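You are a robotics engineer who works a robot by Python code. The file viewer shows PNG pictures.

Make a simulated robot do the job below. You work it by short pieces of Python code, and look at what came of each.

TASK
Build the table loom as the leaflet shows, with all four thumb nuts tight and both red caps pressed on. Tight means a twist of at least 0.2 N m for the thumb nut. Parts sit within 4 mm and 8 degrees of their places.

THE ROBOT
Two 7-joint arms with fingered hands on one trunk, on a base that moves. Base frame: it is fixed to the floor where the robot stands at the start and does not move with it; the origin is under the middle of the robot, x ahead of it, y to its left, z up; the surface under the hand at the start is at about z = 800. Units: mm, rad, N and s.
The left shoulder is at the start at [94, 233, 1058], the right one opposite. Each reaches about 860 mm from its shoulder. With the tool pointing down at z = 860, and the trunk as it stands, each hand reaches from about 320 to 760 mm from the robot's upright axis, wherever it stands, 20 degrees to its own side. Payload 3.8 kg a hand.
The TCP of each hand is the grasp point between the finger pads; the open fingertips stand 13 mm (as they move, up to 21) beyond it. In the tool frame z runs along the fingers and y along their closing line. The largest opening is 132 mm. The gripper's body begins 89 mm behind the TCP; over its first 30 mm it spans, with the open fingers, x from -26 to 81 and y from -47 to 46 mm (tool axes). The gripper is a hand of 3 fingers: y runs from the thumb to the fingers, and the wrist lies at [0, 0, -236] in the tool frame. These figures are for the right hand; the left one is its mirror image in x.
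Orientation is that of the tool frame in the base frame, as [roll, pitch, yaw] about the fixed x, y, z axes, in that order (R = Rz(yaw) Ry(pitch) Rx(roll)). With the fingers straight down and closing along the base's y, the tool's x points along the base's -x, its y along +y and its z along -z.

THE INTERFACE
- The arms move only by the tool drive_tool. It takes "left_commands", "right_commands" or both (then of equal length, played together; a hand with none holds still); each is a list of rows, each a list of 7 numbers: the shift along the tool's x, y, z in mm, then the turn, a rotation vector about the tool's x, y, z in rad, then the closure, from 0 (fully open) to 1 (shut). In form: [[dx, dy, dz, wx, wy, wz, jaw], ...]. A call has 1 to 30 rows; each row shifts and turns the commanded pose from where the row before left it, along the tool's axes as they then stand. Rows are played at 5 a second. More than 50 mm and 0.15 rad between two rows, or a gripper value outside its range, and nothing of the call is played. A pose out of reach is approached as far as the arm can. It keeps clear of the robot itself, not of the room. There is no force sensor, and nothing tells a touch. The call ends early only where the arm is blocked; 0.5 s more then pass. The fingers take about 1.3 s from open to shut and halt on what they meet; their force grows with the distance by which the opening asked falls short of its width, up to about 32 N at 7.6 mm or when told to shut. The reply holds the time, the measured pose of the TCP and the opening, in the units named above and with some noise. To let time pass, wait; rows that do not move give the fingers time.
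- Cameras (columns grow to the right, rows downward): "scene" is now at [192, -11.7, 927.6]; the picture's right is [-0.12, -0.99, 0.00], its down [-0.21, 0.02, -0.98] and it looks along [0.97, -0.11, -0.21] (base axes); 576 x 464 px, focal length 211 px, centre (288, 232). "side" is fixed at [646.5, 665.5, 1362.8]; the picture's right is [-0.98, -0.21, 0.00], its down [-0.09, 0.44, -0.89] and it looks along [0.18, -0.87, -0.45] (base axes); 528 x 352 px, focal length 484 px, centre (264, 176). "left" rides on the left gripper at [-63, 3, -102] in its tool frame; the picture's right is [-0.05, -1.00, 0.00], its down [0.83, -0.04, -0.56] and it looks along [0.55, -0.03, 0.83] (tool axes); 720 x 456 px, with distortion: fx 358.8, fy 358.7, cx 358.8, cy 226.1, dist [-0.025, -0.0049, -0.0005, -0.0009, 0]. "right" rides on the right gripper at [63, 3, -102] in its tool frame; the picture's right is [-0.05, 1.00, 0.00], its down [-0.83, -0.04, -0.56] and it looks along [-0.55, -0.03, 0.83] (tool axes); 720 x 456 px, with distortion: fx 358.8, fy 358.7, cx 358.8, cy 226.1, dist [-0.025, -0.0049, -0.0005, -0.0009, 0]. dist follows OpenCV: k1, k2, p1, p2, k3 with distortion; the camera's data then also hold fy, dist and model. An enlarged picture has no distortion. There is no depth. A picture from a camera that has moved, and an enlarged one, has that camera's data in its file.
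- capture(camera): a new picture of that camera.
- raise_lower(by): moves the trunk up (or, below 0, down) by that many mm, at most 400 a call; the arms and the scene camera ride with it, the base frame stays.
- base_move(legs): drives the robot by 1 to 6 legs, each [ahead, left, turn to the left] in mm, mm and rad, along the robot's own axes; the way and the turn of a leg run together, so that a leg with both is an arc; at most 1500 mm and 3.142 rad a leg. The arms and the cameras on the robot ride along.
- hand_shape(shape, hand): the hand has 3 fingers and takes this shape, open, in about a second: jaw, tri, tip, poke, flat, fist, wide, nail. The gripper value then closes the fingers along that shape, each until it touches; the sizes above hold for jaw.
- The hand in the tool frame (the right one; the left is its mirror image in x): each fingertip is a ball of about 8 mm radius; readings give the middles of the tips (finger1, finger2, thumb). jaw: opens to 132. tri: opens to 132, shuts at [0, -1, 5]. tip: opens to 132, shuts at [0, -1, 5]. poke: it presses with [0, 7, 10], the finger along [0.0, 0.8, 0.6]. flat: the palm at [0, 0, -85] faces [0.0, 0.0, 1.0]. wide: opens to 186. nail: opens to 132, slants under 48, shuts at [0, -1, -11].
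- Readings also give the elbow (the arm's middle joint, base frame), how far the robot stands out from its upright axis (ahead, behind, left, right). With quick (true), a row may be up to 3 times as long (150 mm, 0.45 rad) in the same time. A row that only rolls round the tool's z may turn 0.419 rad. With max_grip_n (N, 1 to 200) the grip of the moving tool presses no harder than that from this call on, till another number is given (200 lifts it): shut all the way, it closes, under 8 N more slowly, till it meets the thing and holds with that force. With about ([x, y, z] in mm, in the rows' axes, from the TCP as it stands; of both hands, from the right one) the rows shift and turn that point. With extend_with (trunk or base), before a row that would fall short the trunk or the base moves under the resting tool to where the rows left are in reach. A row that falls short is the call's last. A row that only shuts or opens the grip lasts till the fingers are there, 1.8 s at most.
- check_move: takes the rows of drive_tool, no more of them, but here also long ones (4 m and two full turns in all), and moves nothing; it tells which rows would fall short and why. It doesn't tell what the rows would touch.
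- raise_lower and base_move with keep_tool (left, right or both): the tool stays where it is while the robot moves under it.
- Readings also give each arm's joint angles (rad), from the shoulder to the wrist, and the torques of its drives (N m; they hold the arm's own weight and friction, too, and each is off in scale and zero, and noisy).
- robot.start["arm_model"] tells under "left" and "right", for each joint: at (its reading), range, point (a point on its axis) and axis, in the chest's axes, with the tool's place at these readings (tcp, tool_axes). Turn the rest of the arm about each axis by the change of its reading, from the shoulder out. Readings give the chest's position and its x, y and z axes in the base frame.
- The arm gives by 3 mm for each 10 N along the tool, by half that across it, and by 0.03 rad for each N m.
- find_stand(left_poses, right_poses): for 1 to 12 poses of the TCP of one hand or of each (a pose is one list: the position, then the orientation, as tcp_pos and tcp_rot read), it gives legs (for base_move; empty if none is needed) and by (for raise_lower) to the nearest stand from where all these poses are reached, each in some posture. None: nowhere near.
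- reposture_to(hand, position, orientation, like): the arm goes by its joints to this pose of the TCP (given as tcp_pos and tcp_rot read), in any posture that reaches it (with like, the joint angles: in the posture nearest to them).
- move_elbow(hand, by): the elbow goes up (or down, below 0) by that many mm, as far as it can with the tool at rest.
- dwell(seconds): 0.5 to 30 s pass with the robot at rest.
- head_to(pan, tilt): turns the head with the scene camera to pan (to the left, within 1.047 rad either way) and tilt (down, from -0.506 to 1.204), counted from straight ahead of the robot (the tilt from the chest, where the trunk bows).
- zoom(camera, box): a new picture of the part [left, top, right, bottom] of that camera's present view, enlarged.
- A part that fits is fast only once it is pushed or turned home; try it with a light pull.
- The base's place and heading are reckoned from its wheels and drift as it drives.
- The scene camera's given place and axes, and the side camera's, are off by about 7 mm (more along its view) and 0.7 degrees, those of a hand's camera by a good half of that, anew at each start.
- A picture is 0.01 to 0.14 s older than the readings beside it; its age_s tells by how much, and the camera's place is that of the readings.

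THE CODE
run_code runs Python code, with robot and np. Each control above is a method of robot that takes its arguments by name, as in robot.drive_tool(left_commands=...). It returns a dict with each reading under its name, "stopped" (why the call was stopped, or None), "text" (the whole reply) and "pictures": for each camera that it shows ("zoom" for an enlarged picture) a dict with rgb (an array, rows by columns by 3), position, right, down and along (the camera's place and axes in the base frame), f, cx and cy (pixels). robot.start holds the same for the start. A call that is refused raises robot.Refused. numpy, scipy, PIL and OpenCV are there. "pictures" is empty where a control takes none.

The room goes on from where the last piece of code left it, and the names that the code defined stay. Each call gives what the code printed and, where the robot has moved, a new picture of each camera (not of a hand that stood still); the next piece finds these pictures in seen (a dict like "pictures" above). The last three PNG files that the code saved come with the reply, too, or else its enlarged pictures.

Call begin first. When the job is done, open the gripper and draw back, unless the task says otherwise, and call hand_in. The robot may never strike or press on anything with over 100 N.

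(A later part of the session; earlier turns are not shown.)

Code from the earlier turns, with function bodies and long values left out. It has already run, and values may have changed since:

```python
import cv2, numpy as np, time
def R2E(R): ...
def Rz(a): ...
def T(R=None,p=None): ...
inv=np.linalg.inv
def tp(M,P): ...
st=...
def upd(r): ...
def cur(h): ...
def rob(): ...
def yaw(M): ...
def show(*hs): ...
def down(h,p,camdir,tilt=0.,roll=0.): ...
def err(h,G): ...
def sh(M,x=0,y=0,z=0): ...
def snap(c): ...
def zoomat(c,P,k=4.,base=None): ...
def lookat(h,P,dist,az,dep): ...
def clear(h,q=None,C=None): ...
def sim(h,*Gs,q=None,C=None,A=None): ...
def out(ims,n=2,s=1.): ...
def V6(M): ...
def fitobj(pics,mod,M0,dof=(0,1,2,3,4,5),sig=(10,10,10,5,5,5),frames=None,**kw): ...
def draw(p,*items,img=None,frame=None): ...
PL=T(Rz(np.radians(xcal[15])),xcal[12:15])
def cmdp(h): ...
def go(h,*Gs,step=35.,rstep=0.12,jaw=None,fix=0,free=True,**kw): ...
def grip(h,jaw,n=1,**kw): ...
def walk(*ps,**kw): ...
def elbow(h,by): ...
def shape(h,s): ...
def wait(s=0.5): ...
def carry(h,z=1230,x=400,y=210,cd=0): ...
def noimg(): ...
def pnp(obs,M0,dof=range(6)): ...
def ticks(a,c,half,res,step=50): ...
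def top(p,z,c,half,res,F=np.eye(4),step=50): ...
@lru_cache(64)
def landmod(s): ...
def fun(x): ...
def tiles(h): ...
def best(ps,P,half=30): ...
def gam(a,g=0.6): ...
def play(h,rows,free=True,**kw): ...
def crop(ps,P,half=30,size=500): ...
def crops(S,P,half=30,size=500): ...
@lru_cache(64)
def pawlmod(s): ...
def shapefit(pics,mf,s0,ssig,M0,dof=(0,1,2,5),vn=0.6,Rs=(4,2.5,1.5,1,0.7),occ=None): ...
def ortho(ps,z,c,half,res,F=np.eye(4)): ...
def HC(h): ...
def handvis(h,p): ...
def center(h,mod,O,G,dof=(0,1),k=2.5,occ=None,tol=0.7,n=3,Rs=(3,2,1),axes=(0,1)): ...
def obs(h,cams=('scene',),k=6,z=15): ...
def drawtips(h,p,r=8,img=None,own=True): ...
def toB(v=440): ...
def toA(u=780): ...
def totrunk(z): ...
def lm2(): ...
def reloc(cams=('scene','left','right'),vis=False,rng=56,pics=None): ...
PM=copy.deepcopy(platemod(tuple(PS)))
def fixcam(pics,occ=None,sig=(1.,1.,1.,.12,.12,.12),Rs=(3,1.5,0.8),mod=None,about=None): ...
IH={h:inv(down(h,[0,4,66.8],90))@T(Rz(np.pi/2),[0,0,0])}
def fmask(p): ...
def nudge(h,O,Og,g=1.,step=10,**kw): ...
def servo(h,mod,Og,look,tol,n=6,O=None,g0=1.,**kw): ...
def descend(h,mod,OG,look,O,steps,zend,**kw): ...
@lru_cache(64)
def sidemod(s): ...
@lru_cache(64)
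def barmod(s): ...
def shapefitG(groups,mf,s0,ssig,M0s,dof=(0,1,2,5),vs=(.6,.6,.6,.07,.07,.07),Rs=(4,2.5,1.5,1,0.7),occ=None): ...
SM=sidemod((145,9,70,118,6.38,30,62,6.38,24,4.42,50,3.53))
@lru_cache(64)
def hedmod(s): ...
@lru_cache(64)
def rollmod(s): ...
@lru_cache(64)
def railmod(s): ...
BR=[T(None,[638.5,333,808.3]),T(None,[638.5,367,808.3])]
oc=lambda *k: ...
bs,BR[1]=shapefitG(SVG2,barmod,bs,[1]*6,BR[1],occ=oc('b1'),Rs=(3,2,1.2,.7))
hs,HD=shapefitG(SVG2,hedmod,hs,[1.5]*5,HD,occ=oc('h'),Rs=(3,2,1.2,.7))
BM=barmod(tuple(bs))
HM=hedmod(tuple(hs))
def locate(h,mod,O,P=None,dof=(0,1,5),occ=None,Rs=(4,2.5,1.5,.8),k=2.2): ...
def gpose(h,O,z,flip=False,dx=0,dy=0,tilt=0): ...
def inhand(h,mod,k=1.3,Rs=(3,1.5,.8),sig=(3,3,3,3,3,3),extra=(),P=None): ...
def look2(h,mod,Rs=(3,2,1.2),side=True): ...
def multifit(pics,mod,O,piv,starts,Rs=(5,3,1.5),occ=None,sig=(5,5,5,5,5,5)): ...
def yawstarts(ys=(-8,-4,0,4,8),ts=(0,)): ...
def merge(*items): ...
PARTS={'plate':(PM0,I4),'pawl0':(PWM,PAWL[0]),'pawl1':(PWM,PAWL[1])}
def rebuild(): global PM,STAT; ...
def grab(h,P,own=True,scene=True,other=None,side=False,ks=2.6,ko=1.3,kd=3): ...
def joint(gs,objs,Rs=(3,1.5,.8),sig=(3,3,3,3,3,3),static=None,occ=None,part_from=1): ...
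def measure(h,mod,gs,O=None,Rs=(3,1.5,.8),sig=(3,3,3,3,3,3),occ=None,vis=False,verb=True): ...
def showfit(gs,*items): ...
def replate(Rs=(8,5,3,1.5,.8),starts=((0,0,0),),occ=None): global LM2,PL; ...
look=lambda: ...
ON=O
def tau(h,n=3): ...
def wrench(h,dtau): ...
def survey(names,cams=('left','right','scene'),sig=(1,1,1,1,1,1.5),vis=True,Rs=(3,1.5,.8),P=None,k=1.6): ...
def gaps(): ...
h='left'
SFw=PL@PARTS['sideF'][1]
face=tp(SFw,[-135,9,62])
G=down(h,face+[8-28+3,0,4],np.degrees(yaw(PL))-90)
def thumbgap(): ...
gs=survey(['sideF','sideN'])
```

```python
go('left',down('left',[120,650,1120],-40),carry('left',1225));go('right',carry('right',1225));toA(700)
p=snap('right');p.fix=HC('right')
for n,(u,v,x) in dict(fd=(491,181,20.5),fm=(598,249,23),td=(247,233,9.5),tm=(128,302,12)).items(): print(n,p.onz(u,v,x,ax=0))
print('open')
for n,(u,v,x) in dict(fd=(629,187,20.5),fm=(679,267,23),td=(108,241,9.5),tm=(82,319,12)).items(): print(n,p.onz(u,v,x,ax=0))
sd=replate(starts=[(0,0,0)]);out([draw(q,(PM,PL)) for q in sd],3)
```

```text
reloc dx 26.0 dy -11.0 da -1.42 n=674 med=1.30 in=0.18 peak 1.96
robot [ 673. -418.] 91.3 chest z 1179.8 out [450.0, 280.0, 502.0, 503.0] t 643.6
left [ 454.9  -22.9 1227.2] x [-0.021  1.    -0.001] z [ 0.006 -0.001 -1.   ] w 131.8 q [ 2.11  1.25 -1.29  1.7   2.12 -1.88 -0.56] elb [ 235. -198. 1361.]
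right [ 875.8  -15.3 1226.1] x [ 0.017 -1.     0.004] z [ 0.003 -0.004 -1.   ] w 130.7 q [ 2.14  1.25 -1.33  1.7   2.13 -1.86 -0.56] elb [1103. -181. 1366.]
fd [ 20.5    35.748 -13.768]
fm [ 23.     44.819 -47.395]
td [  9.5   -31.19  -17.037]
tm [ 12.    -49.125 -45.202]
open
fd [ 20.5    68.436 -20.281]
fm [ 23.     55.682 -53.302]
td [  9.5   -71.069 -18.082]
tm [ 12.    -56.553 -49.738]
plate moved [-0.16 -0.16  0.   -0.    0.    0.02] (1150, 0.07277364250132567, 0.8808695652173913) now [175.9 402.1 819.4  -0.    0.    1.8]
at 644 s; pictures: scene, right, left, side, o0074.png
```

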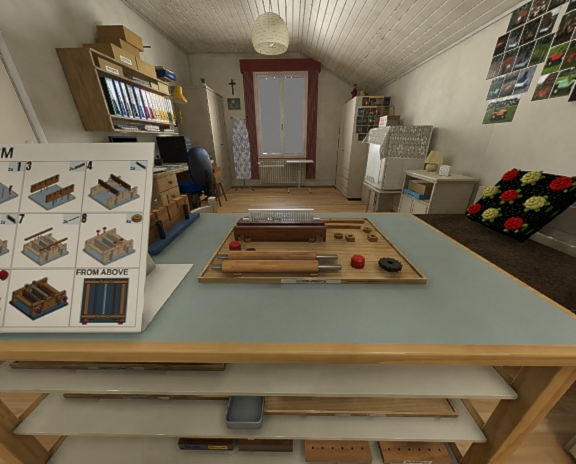

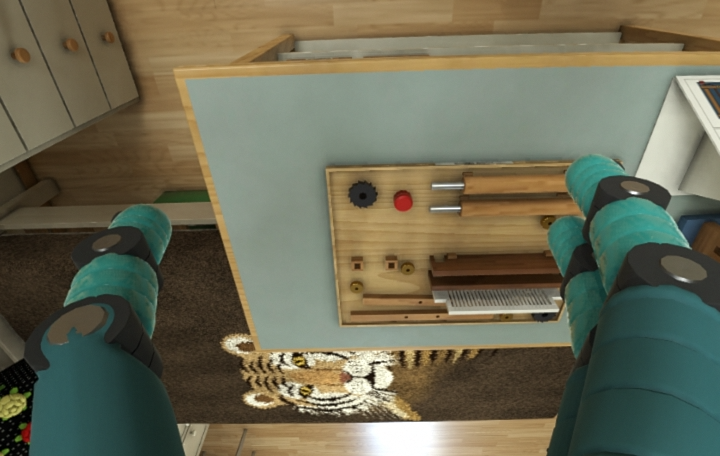

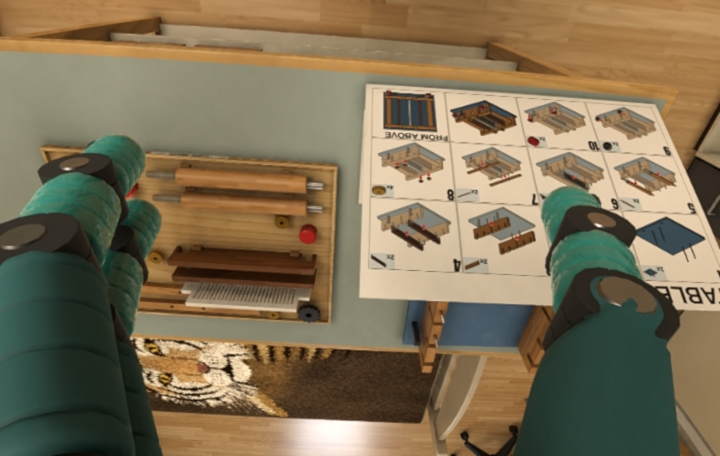

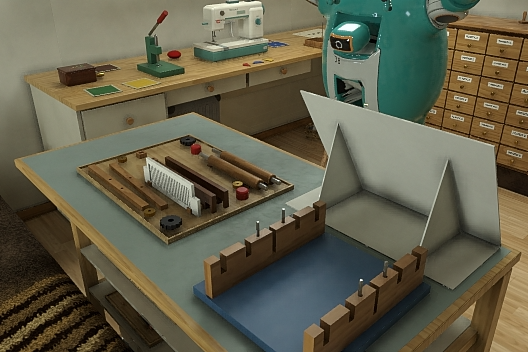

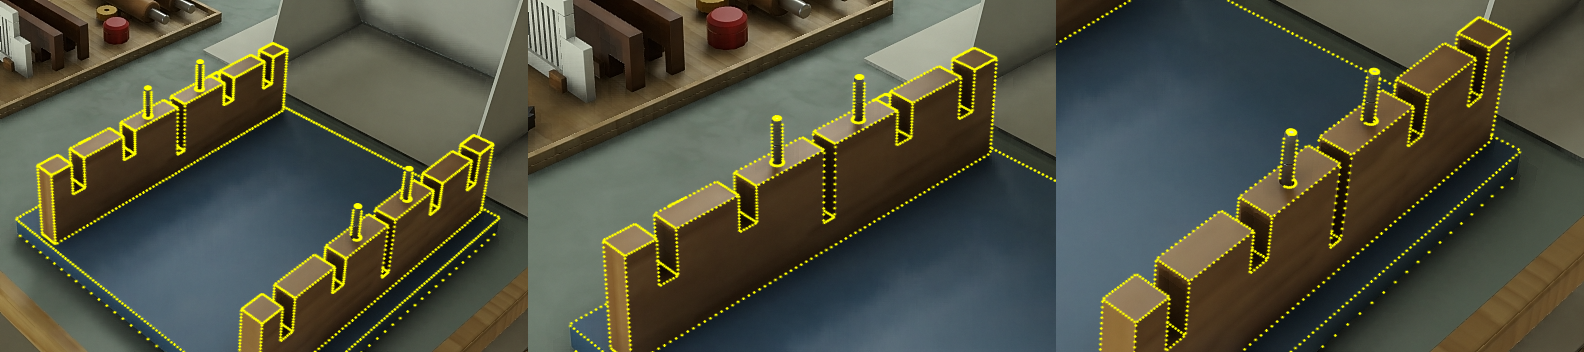

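```python
import inspect
show()
print(rob())
p=snap('scene'); q=snap('side')
out([p.rgb if hasattr(p,'rgb') else p, q.rgb if hasattr(q,'rgb') else q],2)
```

```text
robot [ 673. -418.] 91.3 chest z 1179.8 out [450.0, 280.0, 502.0, 503.0] t 643.6
left [ 454.9  -22.9 1227.2] x [-0.021  1.    -0.001] z [ 0.006 -0.001 -1.   ] w 131.8 q [ 2.11  1.25 -1.29  1.7   2.12 -1.88 -0.56] elb [ 235. -198. 1361.]
right [ 875.8  -15.3 1226.1] x [ 0.017 -1.     0.004] z [ 0.003 -0.004 -1.   ] w 130.7 q [ 2.14  1.25 -1.33  1.7   2.13 -1.86 -0.56] elb [1103. -181. 1366.]
[[  -0.023   -1.       0.     673.07 ]
 [   1.      -0.023    0.    -418.493]
 [   0.       0.       1.       0.   ]
 [   0.       0.       0.       1.   ]]
at 644 s; pictures: o0075.png
```

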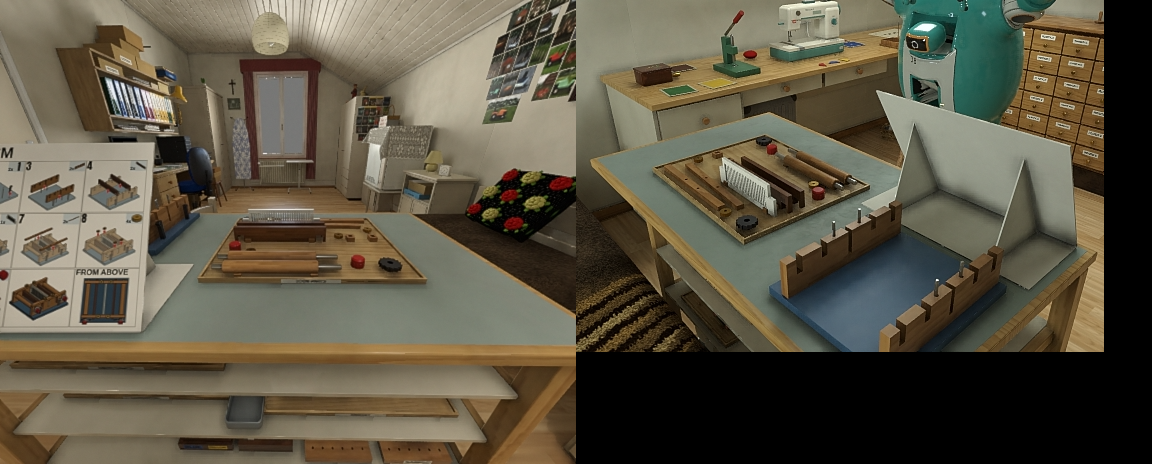

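```python
r=upd(robot.head_to(pan=0.7,tilt=0.25))
p=snap('scene')
a=zoomat('scene',[235,95,940],2.2,p)
out([a.rgb],1)
print(a.rgb.shape)
print(BM.__dict__.keys())
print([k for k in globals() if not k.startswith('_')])
```

```text
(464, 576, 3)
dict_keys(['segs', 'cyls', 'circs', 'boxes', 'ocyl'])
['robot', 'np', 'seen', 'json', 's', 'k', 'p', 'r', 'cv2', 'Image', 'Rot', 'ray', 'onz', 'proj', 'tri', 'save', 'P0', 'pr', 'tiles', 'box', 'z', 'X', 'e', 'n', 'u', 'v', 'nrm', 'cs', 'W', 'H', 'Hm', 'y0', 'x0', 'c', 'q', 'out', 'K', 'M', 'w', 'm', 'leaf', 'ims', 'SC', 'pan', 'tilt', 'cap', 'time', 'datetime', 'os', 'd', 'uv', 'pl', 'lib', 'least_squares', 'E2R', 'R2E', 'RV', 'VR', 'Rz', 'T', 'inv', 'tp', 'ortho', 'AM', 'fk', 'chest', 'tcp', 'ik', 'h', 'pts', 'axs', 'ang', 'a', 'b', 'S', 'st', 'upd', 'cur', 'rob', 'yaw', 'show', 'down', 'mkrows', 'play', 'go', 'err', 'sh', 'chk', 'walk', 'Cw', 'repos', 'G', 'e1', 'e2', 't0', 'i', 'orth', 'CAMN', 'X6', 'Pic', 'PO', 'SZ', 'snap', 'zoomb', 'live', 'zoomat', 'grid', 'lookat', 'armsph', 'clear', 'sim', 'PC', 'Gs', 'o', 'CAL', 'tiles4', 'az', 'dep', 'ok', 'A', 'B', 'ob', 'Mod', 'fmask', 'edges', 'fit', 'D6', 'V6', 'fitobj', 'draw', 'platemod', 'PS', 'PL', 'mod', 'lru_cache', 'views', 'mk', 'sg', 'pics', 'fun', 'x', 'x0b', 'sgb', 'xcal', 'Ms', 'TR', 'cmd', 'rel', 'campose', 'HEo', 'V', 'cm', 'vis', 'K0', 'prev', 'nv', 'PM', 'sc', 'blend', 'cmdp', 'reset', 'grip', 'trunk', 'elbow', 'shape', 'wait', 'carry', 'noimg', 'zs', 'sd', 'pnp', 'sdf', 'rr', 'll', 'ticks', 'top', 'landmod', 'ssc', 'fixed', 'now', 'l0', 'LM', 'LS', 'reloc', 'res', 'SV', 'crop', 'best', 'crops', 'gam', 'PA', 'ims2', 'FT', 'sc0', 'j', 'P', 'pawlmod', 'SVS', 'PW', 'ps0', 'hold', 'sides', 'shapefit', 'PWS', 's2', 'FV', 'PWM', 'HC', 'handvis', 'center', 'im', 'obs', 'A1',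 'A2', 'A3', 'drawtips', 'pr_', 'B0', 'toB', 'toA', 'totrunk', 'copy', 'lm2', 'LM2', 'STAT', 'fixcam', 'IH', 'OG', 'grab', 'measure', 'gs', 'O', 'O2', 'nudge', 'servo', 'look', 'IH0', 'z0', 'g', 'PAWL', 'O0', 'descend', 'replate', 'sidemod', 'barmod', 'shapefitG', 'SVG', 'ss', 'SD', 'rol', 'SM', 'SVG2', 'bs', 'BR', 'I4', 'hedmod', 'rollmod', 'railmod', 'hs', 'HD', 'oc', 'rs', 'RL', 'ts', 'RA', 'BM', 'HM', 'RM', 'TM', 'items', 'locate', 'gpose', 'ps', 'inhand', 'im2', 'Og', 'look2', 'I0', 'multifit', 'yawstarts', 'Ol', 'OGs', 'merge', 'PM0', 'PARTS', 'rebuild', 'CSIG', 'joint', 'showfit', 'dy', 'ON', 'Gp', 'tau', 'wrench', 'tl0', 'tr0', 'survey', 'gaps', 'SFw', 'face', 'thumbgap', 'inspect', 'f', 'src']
at 645 s; pictures: scene, side, o0076.png
```

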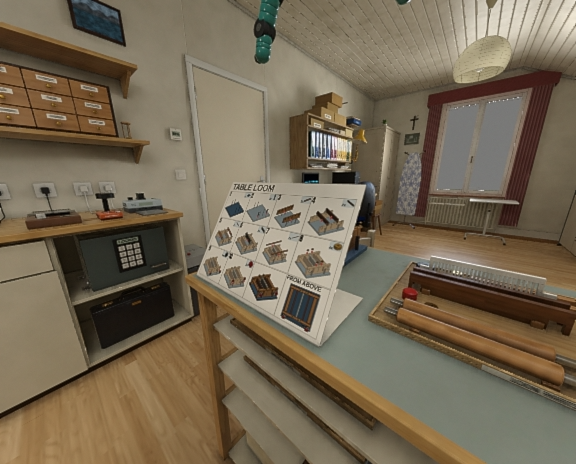

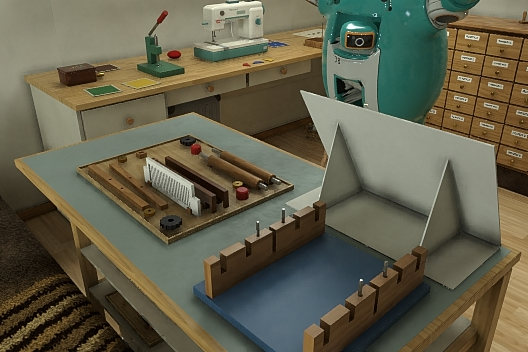

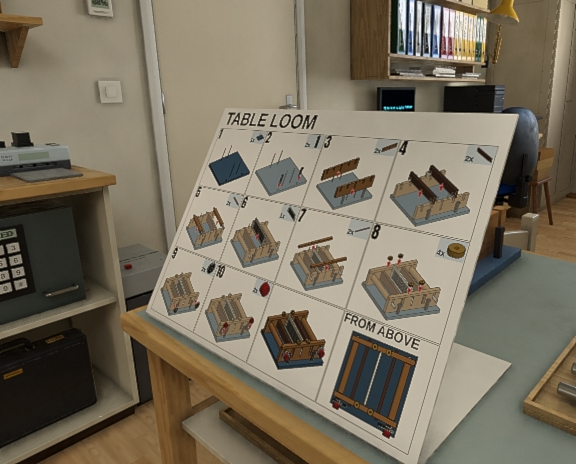

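```python
r=upd(robot.head_to(pan=0,tilt=0.4))
walk((560,-418,90),(560,-303,90)); reloc(rng=16); show()
for cd in (0,180):
    for ro in (12,-12):
        G=down('right',tp(BR[0],[0,0,40]),cd,0,ro)
        print(cd,ro,G[:3,2].round(2),G[:3,1].round(2),G[:3,3].round(1))
print(BR[0].round(2),BM.boxes)
```

```text
reloc dx -2.4 dy 2.2 da -0.17 n=513 med=0.45 in=0.37 peak 1.32
robot [ 566. -306.] 90.4 chest z 1180.2 out [450.0, 280.0, 502.0, 503.0] t 649.6
left [ 354.2   93.3 1229.8] x [-0.002  1.     0.001] z [ 0.006  0.001 -1.   ] w 131.8 q [ 2.11  1.25 -1.29  1.7   2.12 -1.88 -0.56] elb [ 131.  -73. 1360.]
right [ 775.7   93.7 1226.5] x [-0.    -1.     0.004] z [ 0.002 -0.004 -1.   ] w 130.7 q [ 2.14  1.25 -1.33  1.7   2.13 -1.86 -0.56] elb [1000.  -74. 1367.]
0 12 [ 0.    0.21 -0.98] [0.   0.98 0.21] [636.2 333.5 849.7]
0 -12 [ 0.   -0.21 -0.98] [ 0.    0.98 -0.21] [636.2 333.5 849.7]
180 12 [-0.   -0.21 -0.98] [-0.   -0.98  0.21] [636.2 333.5 849.7]
180 -12 [ 0.    0.21 -0.98] [-0.   -0.98 -0.21] [636.2 333.5 849.7]
[[  1.     0.     0.   636.2 ]
 [ -0.     1.     0.   333.52]
 [  0.     0.     1.   809.68]
 [  0.     0.     0.     1.  ]] [(array([-126.47 ,   -5.863,   19.618]), array([126.47 ,   5.863,  43.445])), (array([-126.47 ,   -5.863,    0.   ]), array([-119.464,    5.863,   43.445])), (array([119.464,  -5.863,   0.   ]), array([126.47 ,   5.863,  43.445])), (array([-101.55 ,   -5.863,    0.   ]), array([101.55 ,   5.863,  43.445]))]
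at 650 s; pictures: scene, right, left, side
```

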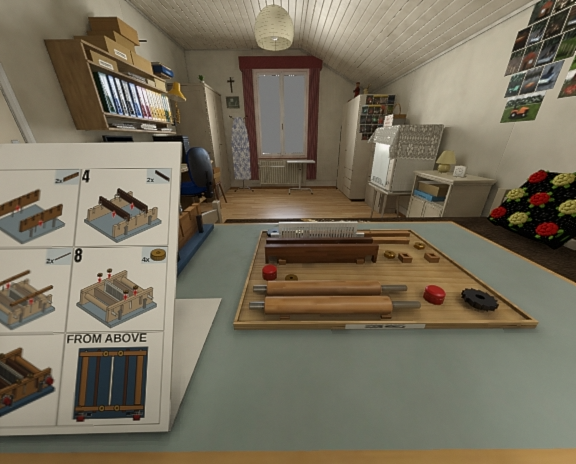

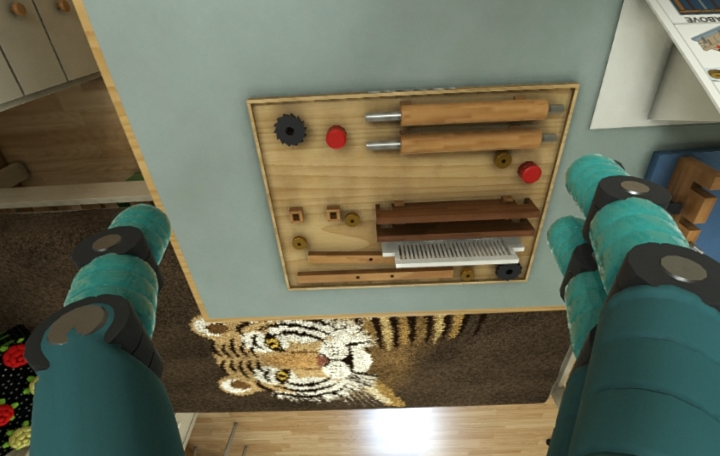

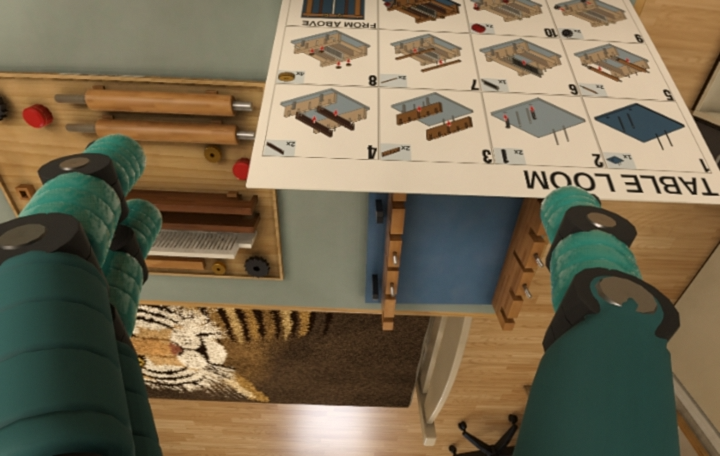

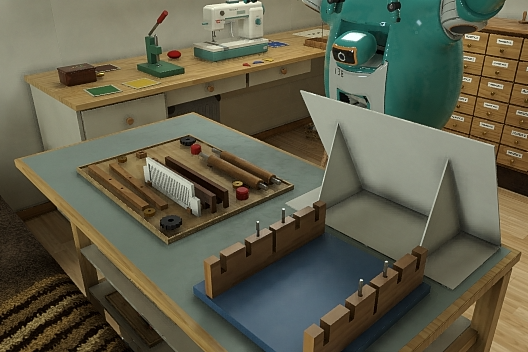

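```python
for cd,ro in ((0,12),(180,-12)):
    Gs=[down('right',[700,250,1080],90+(cd-90)*0.5),down('right',tp(BR[0],[0,0,140]),cd,0,ro),down('right',tp(BR[0],[0,0,38]),cd,0,ro)]
    print(cd,sim('right',*Gs))
print(clear('left'),clear('right'))
print([ (j['range']) for j in robot.start['arm_model']['right']['joints']] if 'joints' in robot.start['arm_model']['right'] else robot.start['arm_model']['right'])
```

```text
0 [(np.float64(0.1), 201, array([ 1.96,  0.8 , -1.55,  1.19,  1.94, -1.57, -0.01])), (np.float64(0.0), 140, array([ 1.81,  0.5 , -1.68,  0.91,  1.78, -1.21,  0.77])), (np.float64(0.0), 151, array([ 1.66,  0.39, -1.73,  0.79,  1.73, -1.07,  0.75]))]
180 [(np.float64(0.1), 192, array([ 1.87,  0.79, -1.38,  1.19,  1.82, -1.66, -1.55])), (np.float64(0.1), 175, array([ 1.71,  0.49, -1.44,  0.91,  1.56, -1.32, -2.36])), (np.float64(0.1), 151, array([ 1.57,  0.39, -1.49,  0.79,  1.5 , -1.17, -2.39]))]
145.20098220448955 301.6712596066943
{'at': [2.56476, 1.3446, -1.18752, 1.81828, 2.24292, -2.00992, -0.33353], 'range': [[-1.15192, 2.96706], [-0.40143, 2.56563], [-2.56563, 2.56563], [0.03491, 2.51327], [-2.86234, 2.86234], [-2.00713, 2.00713], [-3.00197, 3.00197]], 'point': [[20.0, -173.9, 0.0], [31.1, -231.8, 35.8], [57.6, -299.7, 99.4], [123.1, -437.2, 268.6], [136.9, -370.9, 341.7], [147.7, -198.0, 446.3], [174.4, -198.0, 398.3]], 'axis': [[0.0, -0.9553, 0.2955], [0.8382, -0.1612, -0.5211], [0.2739, -0.7017, 0.6577], [-0.9537, -0.1101, 0.2798], [0.053, 0.8544, 0.5169], [0.8254, -0.3289, 0.4588], [0.4861, 0.0009, -0.8739]], 'slides': [False, False, False, False, False, False, False], 'tcp': [262.5, -197.8, 239.8], 'tool_axes': [[-0.8739, 0.0015, -0.4861], [0.0009, 1.0, 0.0015], [0.4861, 0.0009, -0.8739]]}
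at 650 s; pictures: none, as the robot has not moved
```

```python
h='right'
go(h,down(h,[720,230,1100],45),down(h,tp(BR[0],[0,-20,140]),0,0,12),jaw=0.8)
go(h,down(h,tp(BR[0],[0,-6,85]),0,0,12))
wait()
O,ps=locate(h,BM,BR[0],P=tp(BR[0],[20,0,43]),occ=[(BM,BR[1]),(HM,HD)],dof=(0,1,5),k=1.5)
O1=fitobj(ps,BM,BR[1],dof=(0,1,5),occ=[(BM,O),(HM,HD)],verb=False);print(V6(inv(O)@O1).round(2),st.q)
out([draw(ps[0],(BM,O),(BM,O1)),draw(ps[1],(BM,O),(BM,O1))],2);show();noimg()
```

```text
locate [-2.32 -1.    0.    0.    0.    0.02] n=166 med=0.12 in=0.86
[ 0.06 34.75 -0.37  0.    0.   -0.02] (129, 0.10027303126746462, 0.813953488372093)
robot [ 566. -306.] 90.4 chest z 1180.0 out [685.0, 280.0, 502.0, 325.0] t 654.1
left [ 353.9   94.9 1227.4] x [-0.002  1.    -0.001] z [ 0.006 -0.001 -1.   ] w 131.8 q [ 2.11  1.25 -1.29  1.7   2.12 -1.88 -0.56] elb [ 131.  -77. 1359.]
right [636.1 329.  893.7] x [-1.     0.002 -0.002] z [ 0.002  0.207 -0.978] w 26.6 q [ 1.72  0.47 -1.68  0.91  1.7  -1.14  0.81] elb [ 809.   50. 1202.]
at 654 s; pictures: scene, right, side, o0077.png
```

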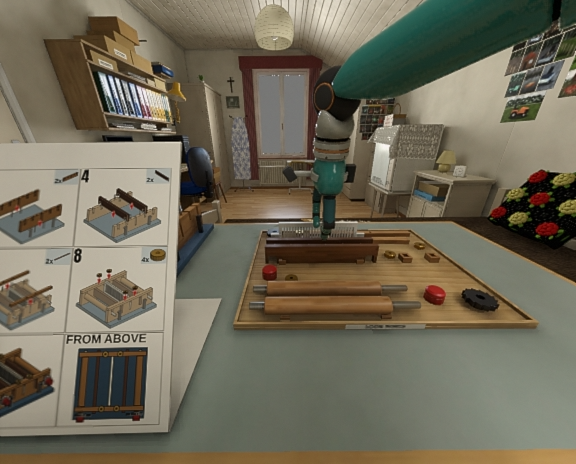

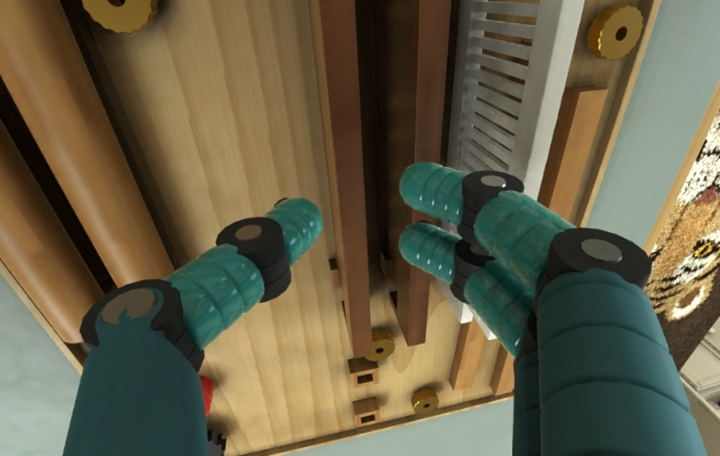

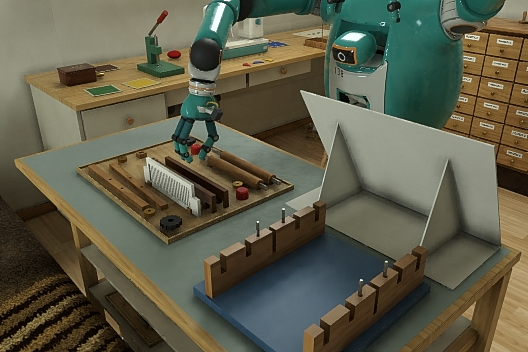

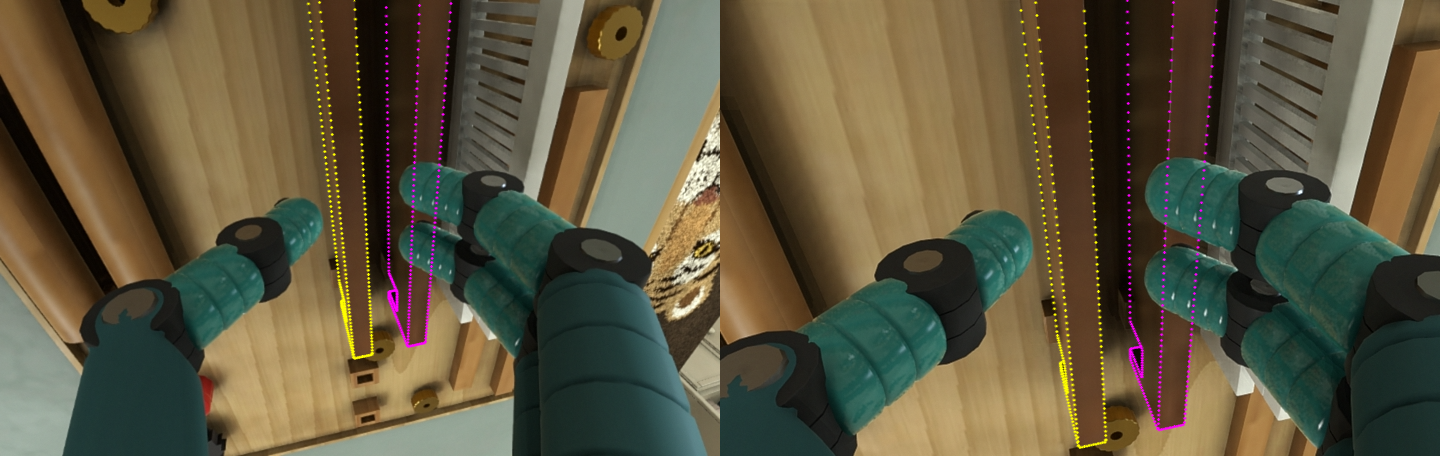

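```python
BR[0]=O;BR[1]=O1
def rg(O,z,ro,dx=0,dy=0,h='right',cd=0,bz=5):
    # pose with the ball midpoint at (dx,dy,z) of O, rolled by ro
    G=down(h,tp(O,[dx,dy,z]),np.degrees(yaw(O))+cd,0,ro);return G@T(np.eye(3),[0,0,-bz])
grip(h,0.85)
oc=[(BM,BR[1]),(HM,HD)]
G=rg(BR[0],58,12);go(h,G)
im=center(h,BM,BR[0],G,dof=(0,1,5),k=1.6,occ=oc,tol=0.6,axes=(1,))
go(h,sh(cmdp(h),z=-12),free=False,step=6);G=sh(G,z=-12)
im=center(h,BM,BR[0],G,dof=(0,1,5),k=1.6,occ=oc,tol=0.7,axes=(1,))
go(h,sh(cmdp(h),z=-11.5),free=False,step=6);G=sh(G,z=-11.5);wait()
O,ps=locate(h,BM,BR[0],P=tp(BR[0],[20,0,43]),occ=oc,k=1.5)
print(V6(inv(O)@cur(h)).round(1),err(h,G))
s1=zoomat('scene',tp(O,[0,0,40]),5);s2=zoomat('side',tp(O,[0,0,40]),6)
out([draw(ps[1],(BM,O)),s1.rgb,s2.rgb],3);noimg()
```

```text
off [-4.28  0.11  0.25] n=65 med=0.08 in=0.92
  off [-4.68  1.16  1.67] n=62 med=0.19 in=0.85
  off [-2.39  0.1  -0.4 ] n=63 med=0.08 in=0.94
locate [-1.26 -0.5   0.    0.    0.   -0.01] n=160 med=0.08 in=0.82
[  0.2   0.2  39.9  -0.1 178.9  18.7] [-1.02  0.73  0.53 -0.05 -0.11  0.01]
at 660 s; pictures: scene, right, side, o0079.png
```

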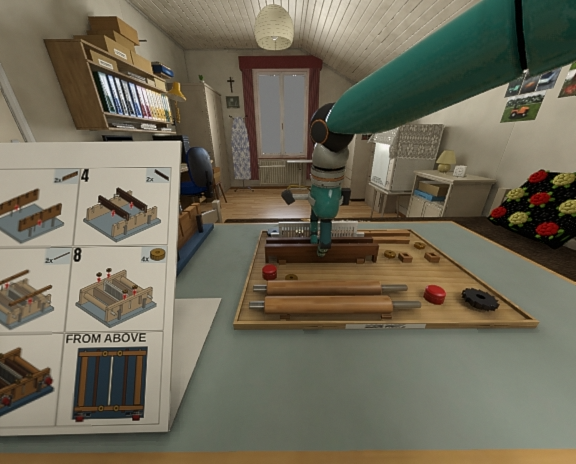

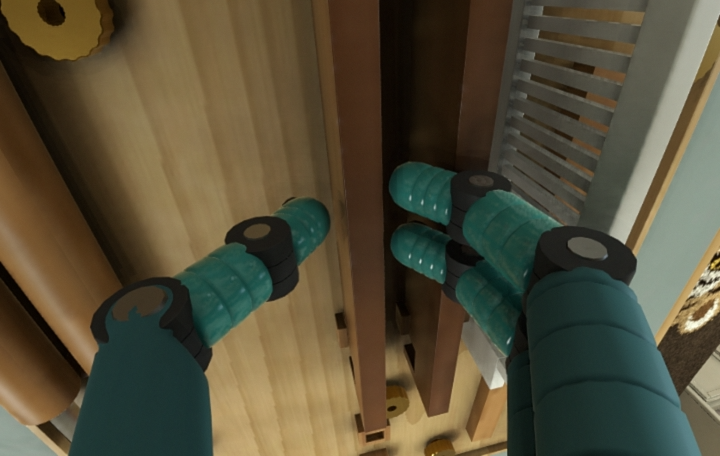

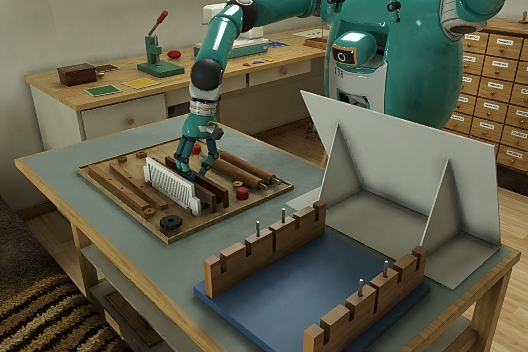

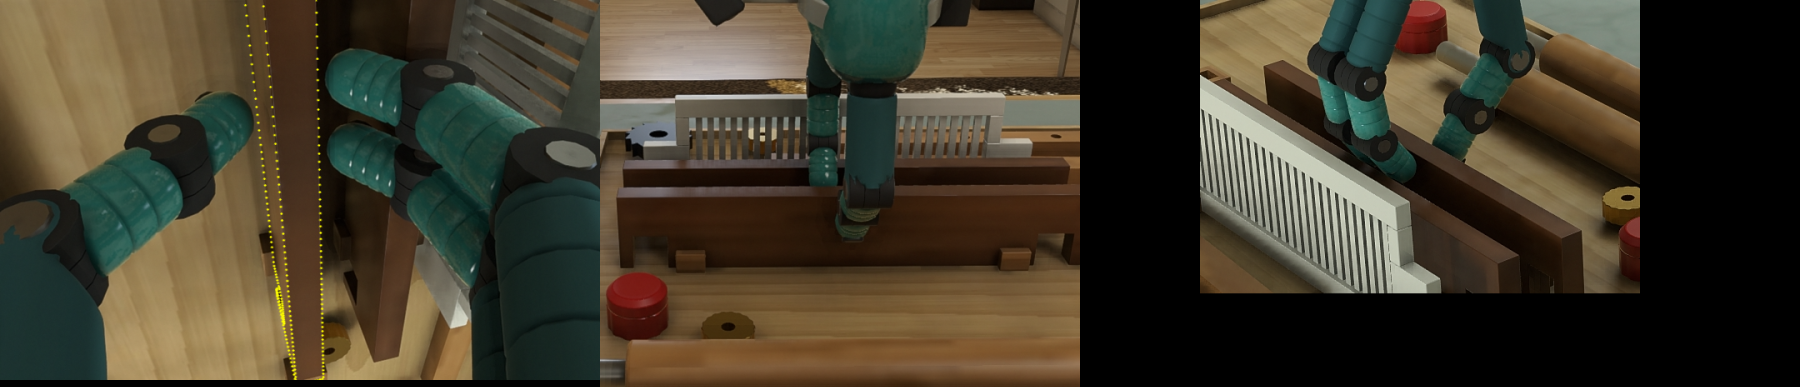

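```python
grip(h,1.0,max_grip_n=14);wait();print(st.r['right_opening'] if 'right_opening' in st.r else [k for k in st.r])
IH[h]=inv(cur(h))@O;I0=IH[h].copy()
im0=inhand(h,BM)
go(h,sh(cmdp(h),z=12),free=False,step=4);wait()
im1=inhand(h,BM)
go(h,sh(cmdp(h),z=70),free=False,step=15);wait()
im2=inhand(h,BM)
print(V6(inv(BR[0])@cur(h)@IH[h]).round(1));show()
out([im0,im1,im2],3);noimg()
```

```text
['stopped', 'text', 'clock', 'left_tcp_pos', 'left_tcp_rot', 'left_gripper_width', 'left_shape', 'left_fingertips', 'left_joint angles', 'left_joint torques', 'left_elbow', 'right_tcp_pos', 'right_tcp_rot', 'right_gripper_width', 'right_shape', 'right_fingertips', 'right_joint angles', 'right_joint torques', 'right_elbow', 'trunk travel left (down, up)', 'robot x, y, heading', 'stands out', 'chest position', 'chest axes', 'head pan, tilt', 'pictures']
inhand [ 0.27  2.11  0.58  2.24 -0.7  -0.17] n=51 med=0.11 in=0.86
inhand [0.13 0.36 0.67 0.71 0.04 0.24] n=50 med=0.05 in=0.92
inhand [ 0.19 -0.03 -0.72 -0.07  1.36  0.13] n=53 med=0.04 in=0.92
[-0.6 -0.8 82.2  2.9  0.7  0.2]
robot [ 566. -306.] 90.4 chest z 1178.8 out [680.0, 280.0, 502.0, 326.0] t 665.0
left [ 354.2   95.  1227.6] x [-0.003  1.    -0.002] z [ 0.005 -0.002 -1.   ] w 131.8 q [ 2.12  1.25 -1.29  1.7   2.12 -1.88 -0.56] elb [ 130.  -80. 1357.]
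right [632.9 329.7 930.7] x [-1.     0.002 -0.002] z [ 0.002  0.207 -0.978] w 8.7 q [ 1.79  0.49 -1.68  0.93  1.75 -1.18  0.8 ] elb [ 810.   48. 1225.]
at 665 s; pictures: scene, right, side, o0081.png
```

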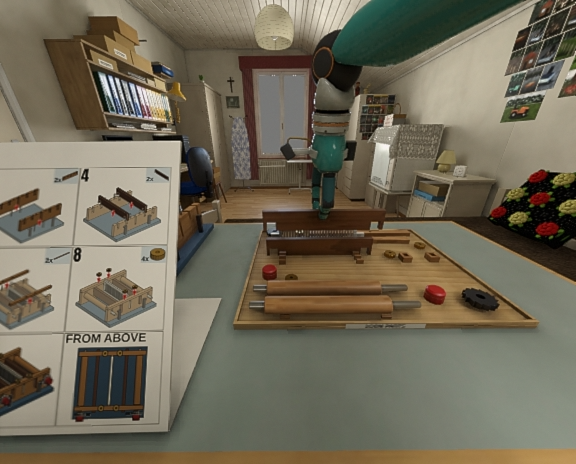

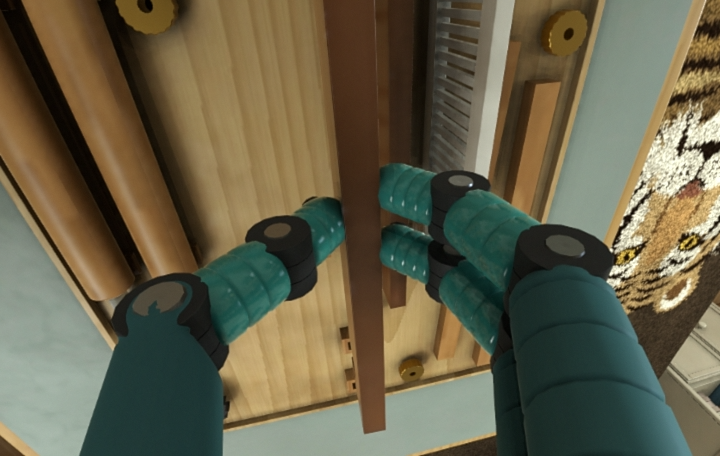

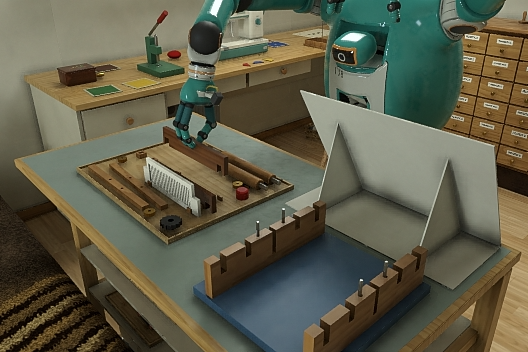

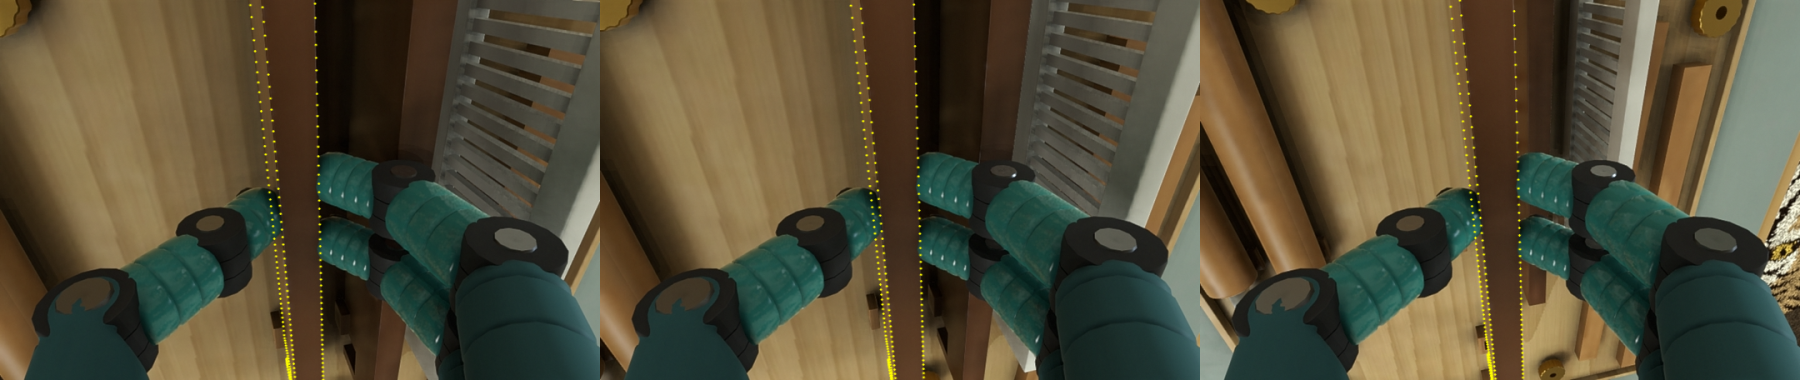

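```python
def partto(h,Og): return Og@inv(IH[h])
go(h,sh(cmdp(h),z=60),partto(h,T(Rz(0),[660,130,1000])));wait()
O=cur(h)@IH[h]
s0=snap('scene');zs_=[zoomat('scene',tp(O,[0,0,22]),1.5,s0),zoomat('scene',tp(O,[110,0,22]),5,s0),zoomat('scene',tp(O,[-110,0,22]),5,s0)]
O2=fitobj(zs_,BM,O,Rs=(10,6,3,1.5,.8),verb=False);print(V6(inv(O)@O2).round(2),st.q)
out([draw(z,(BM,O2)) for z in zs_],3);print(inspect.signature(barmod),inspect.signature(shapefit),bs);noimg()
```

```text
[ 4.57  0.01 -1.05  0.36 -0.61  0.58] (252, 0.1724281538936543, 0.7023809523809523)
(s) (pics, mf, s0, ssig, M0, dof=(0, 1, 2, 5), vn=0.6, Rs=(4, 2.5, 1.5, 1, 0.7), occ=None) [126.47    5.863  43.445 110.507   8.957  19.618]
at 668 s; pictures: scene, right, side, o0083.png
```

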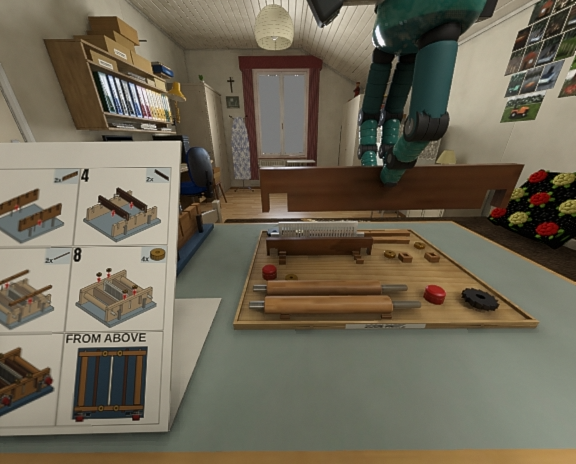

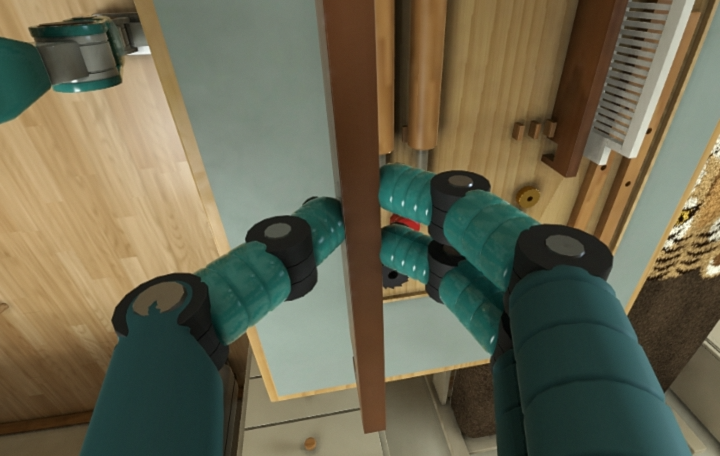

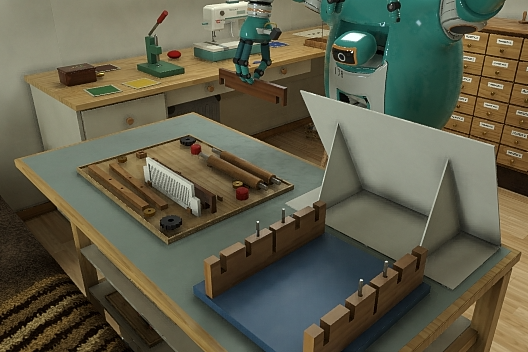

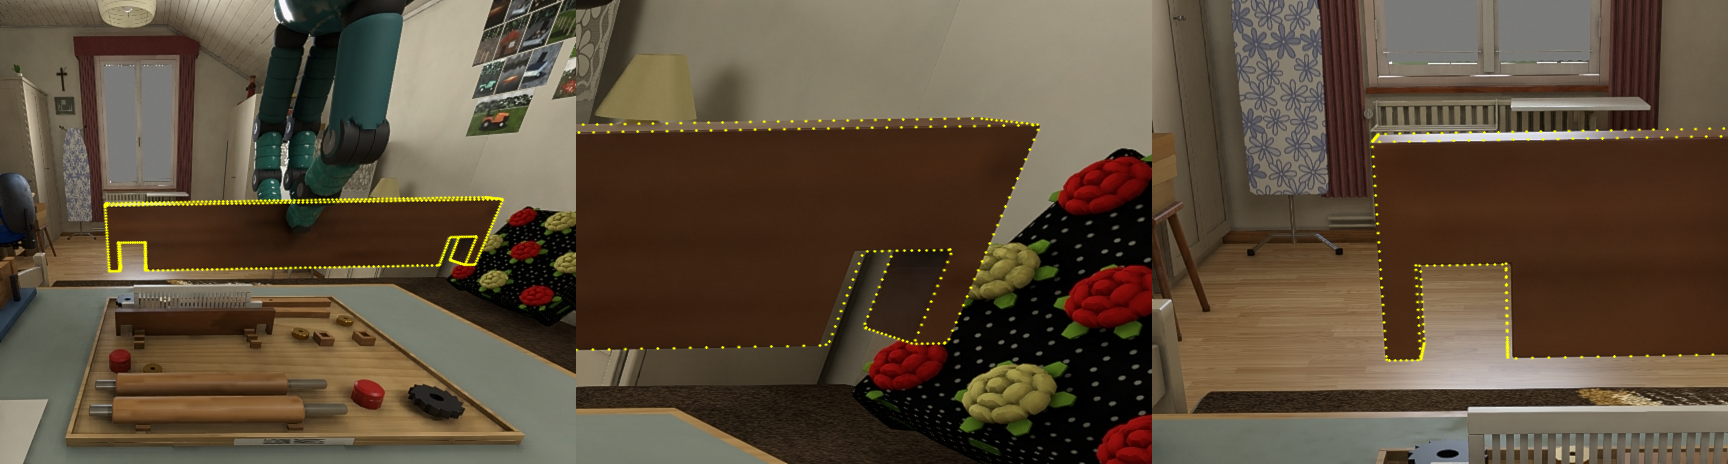

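```python
res=shapefit(zs_,barmod,np.array([127,6,44,110,9.4,20.]),np.array([1,.3,1,0.02,1,1]),O2,dof=(0,1,2,3,4,5),Rs=(2,1.2,.8,.6))
print(res[0] if isinstance(res,tuple) else res, st.q)
```

```text
fit n=253 med=0.066 in=0.87
[126.764   5.791  43.772 110.      9.673  19.929] (253, 0.06581690595026593, 0.8735177865612648)
at 668 s; pictures: none, as the robot has not moved
```

```python
BM=barmod([126.85,5.87,43.85,110,9.55,19.95])
def carrypart(h,z=1190,x=400,y=210,a=0):
    R=rob();return partto(h,T(Rz(yaw(R)+np.radians(a)),tp(R,[x,y if h=='left' else -y,z])))
Gc=carrypart(h)
print(sim(h,sh(cmdp(h),z=100),Gc))
go(h,sh(cmdp(h),z=80),Gc)
im=inhand(h,BM)
walk((560,-430,90));toB(440)
im2=inhand(h,BM)
print(replate())
```

```text
Traceback (most recent call last):
  File "code93", line 1, in <module>
    BM=barmod([126.85,5.87,43.85,110,9.55,19.95])
TypeError: unhashable type: 'list'
at 668 s; pictures: none, as the robot has not moved
```

```python
BM=barmod((126.85,5.87,43.85,110,9.55,19.95))
def carrypart(h,z=1190,x=400,y=210,a=0):
    R=rob();return partto(h,T(Rz(yaw(R)+np.radians(a)),tp(R,[x,y if h=='left' else -y,z])))
Gc=carrypart(h)
print(sim(h,sh(cmdp(h),z=100),Gc))
go(h,sh(cmdp(h),z=80),Gc)
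im=inhand(h,BM)
walk((560,-430,90));toB(440)
im2=inhand(h,BM)
print(replate())
```

```text
[(np.float64(0.0), 165, array([ 2.21,  1.  , -1.56,  1.82,  1.97, -1.47,  1.24])), (np.float64(0.0), 201, array([ 2.08,  1.33, -1.26,  1.72,  2.18, -1.77, -0.6 ]))]
inhand [-0.49  0.85 -0.53  1.16  0.6   0.33] n=55 med=0.07 in=0.84
reloc dx -19.0 dy -0.7 da 0.37 n=791 med=1.41 in=0.12 peak 1.68
robot [-407.  435.] -1.6 chest z 1179.9 out [451.0, 280.0, 502.0, 524.0] t 693.5
left [   3.7  631.4 1227.4] x [ 0.999 -0.033 -0.001] z [-0.001 -0.007 -1.   ] w 131.8 q [ 2.11  1.25 -1.29  1.7   2.12 -1.88 -0.56] elb [-160.  860. 1358.]
right [  -8.8  212.8 1227. ] x [-1.     0.027 -0.014] z [ 0.018  0.157 -0.987] w 7.9 q [ 2.06  1.33 -1.25  1.71  2.17 -1.77 -0.61] elb [-201.  -27. 1346.]
inhand [-0.15  1.65 -1.84  2.51  1.09 -0.12] n=61 med=0.05 in=0.95
plate moved [-0.12 -0.13  0.   -0.   -0.   -0.06] (136, 0.09270101495103233, 0.7794117647058824) now [175.7 402.  819.4  -0.    0.    1.7]
[<Pic object at 0x7fb139937710>, <Pic object at 0x7fb139937650>, <Pic object at 0x7fb139937590>]
at 694 s; pictures: scene, right, left, side, o0085.png
```

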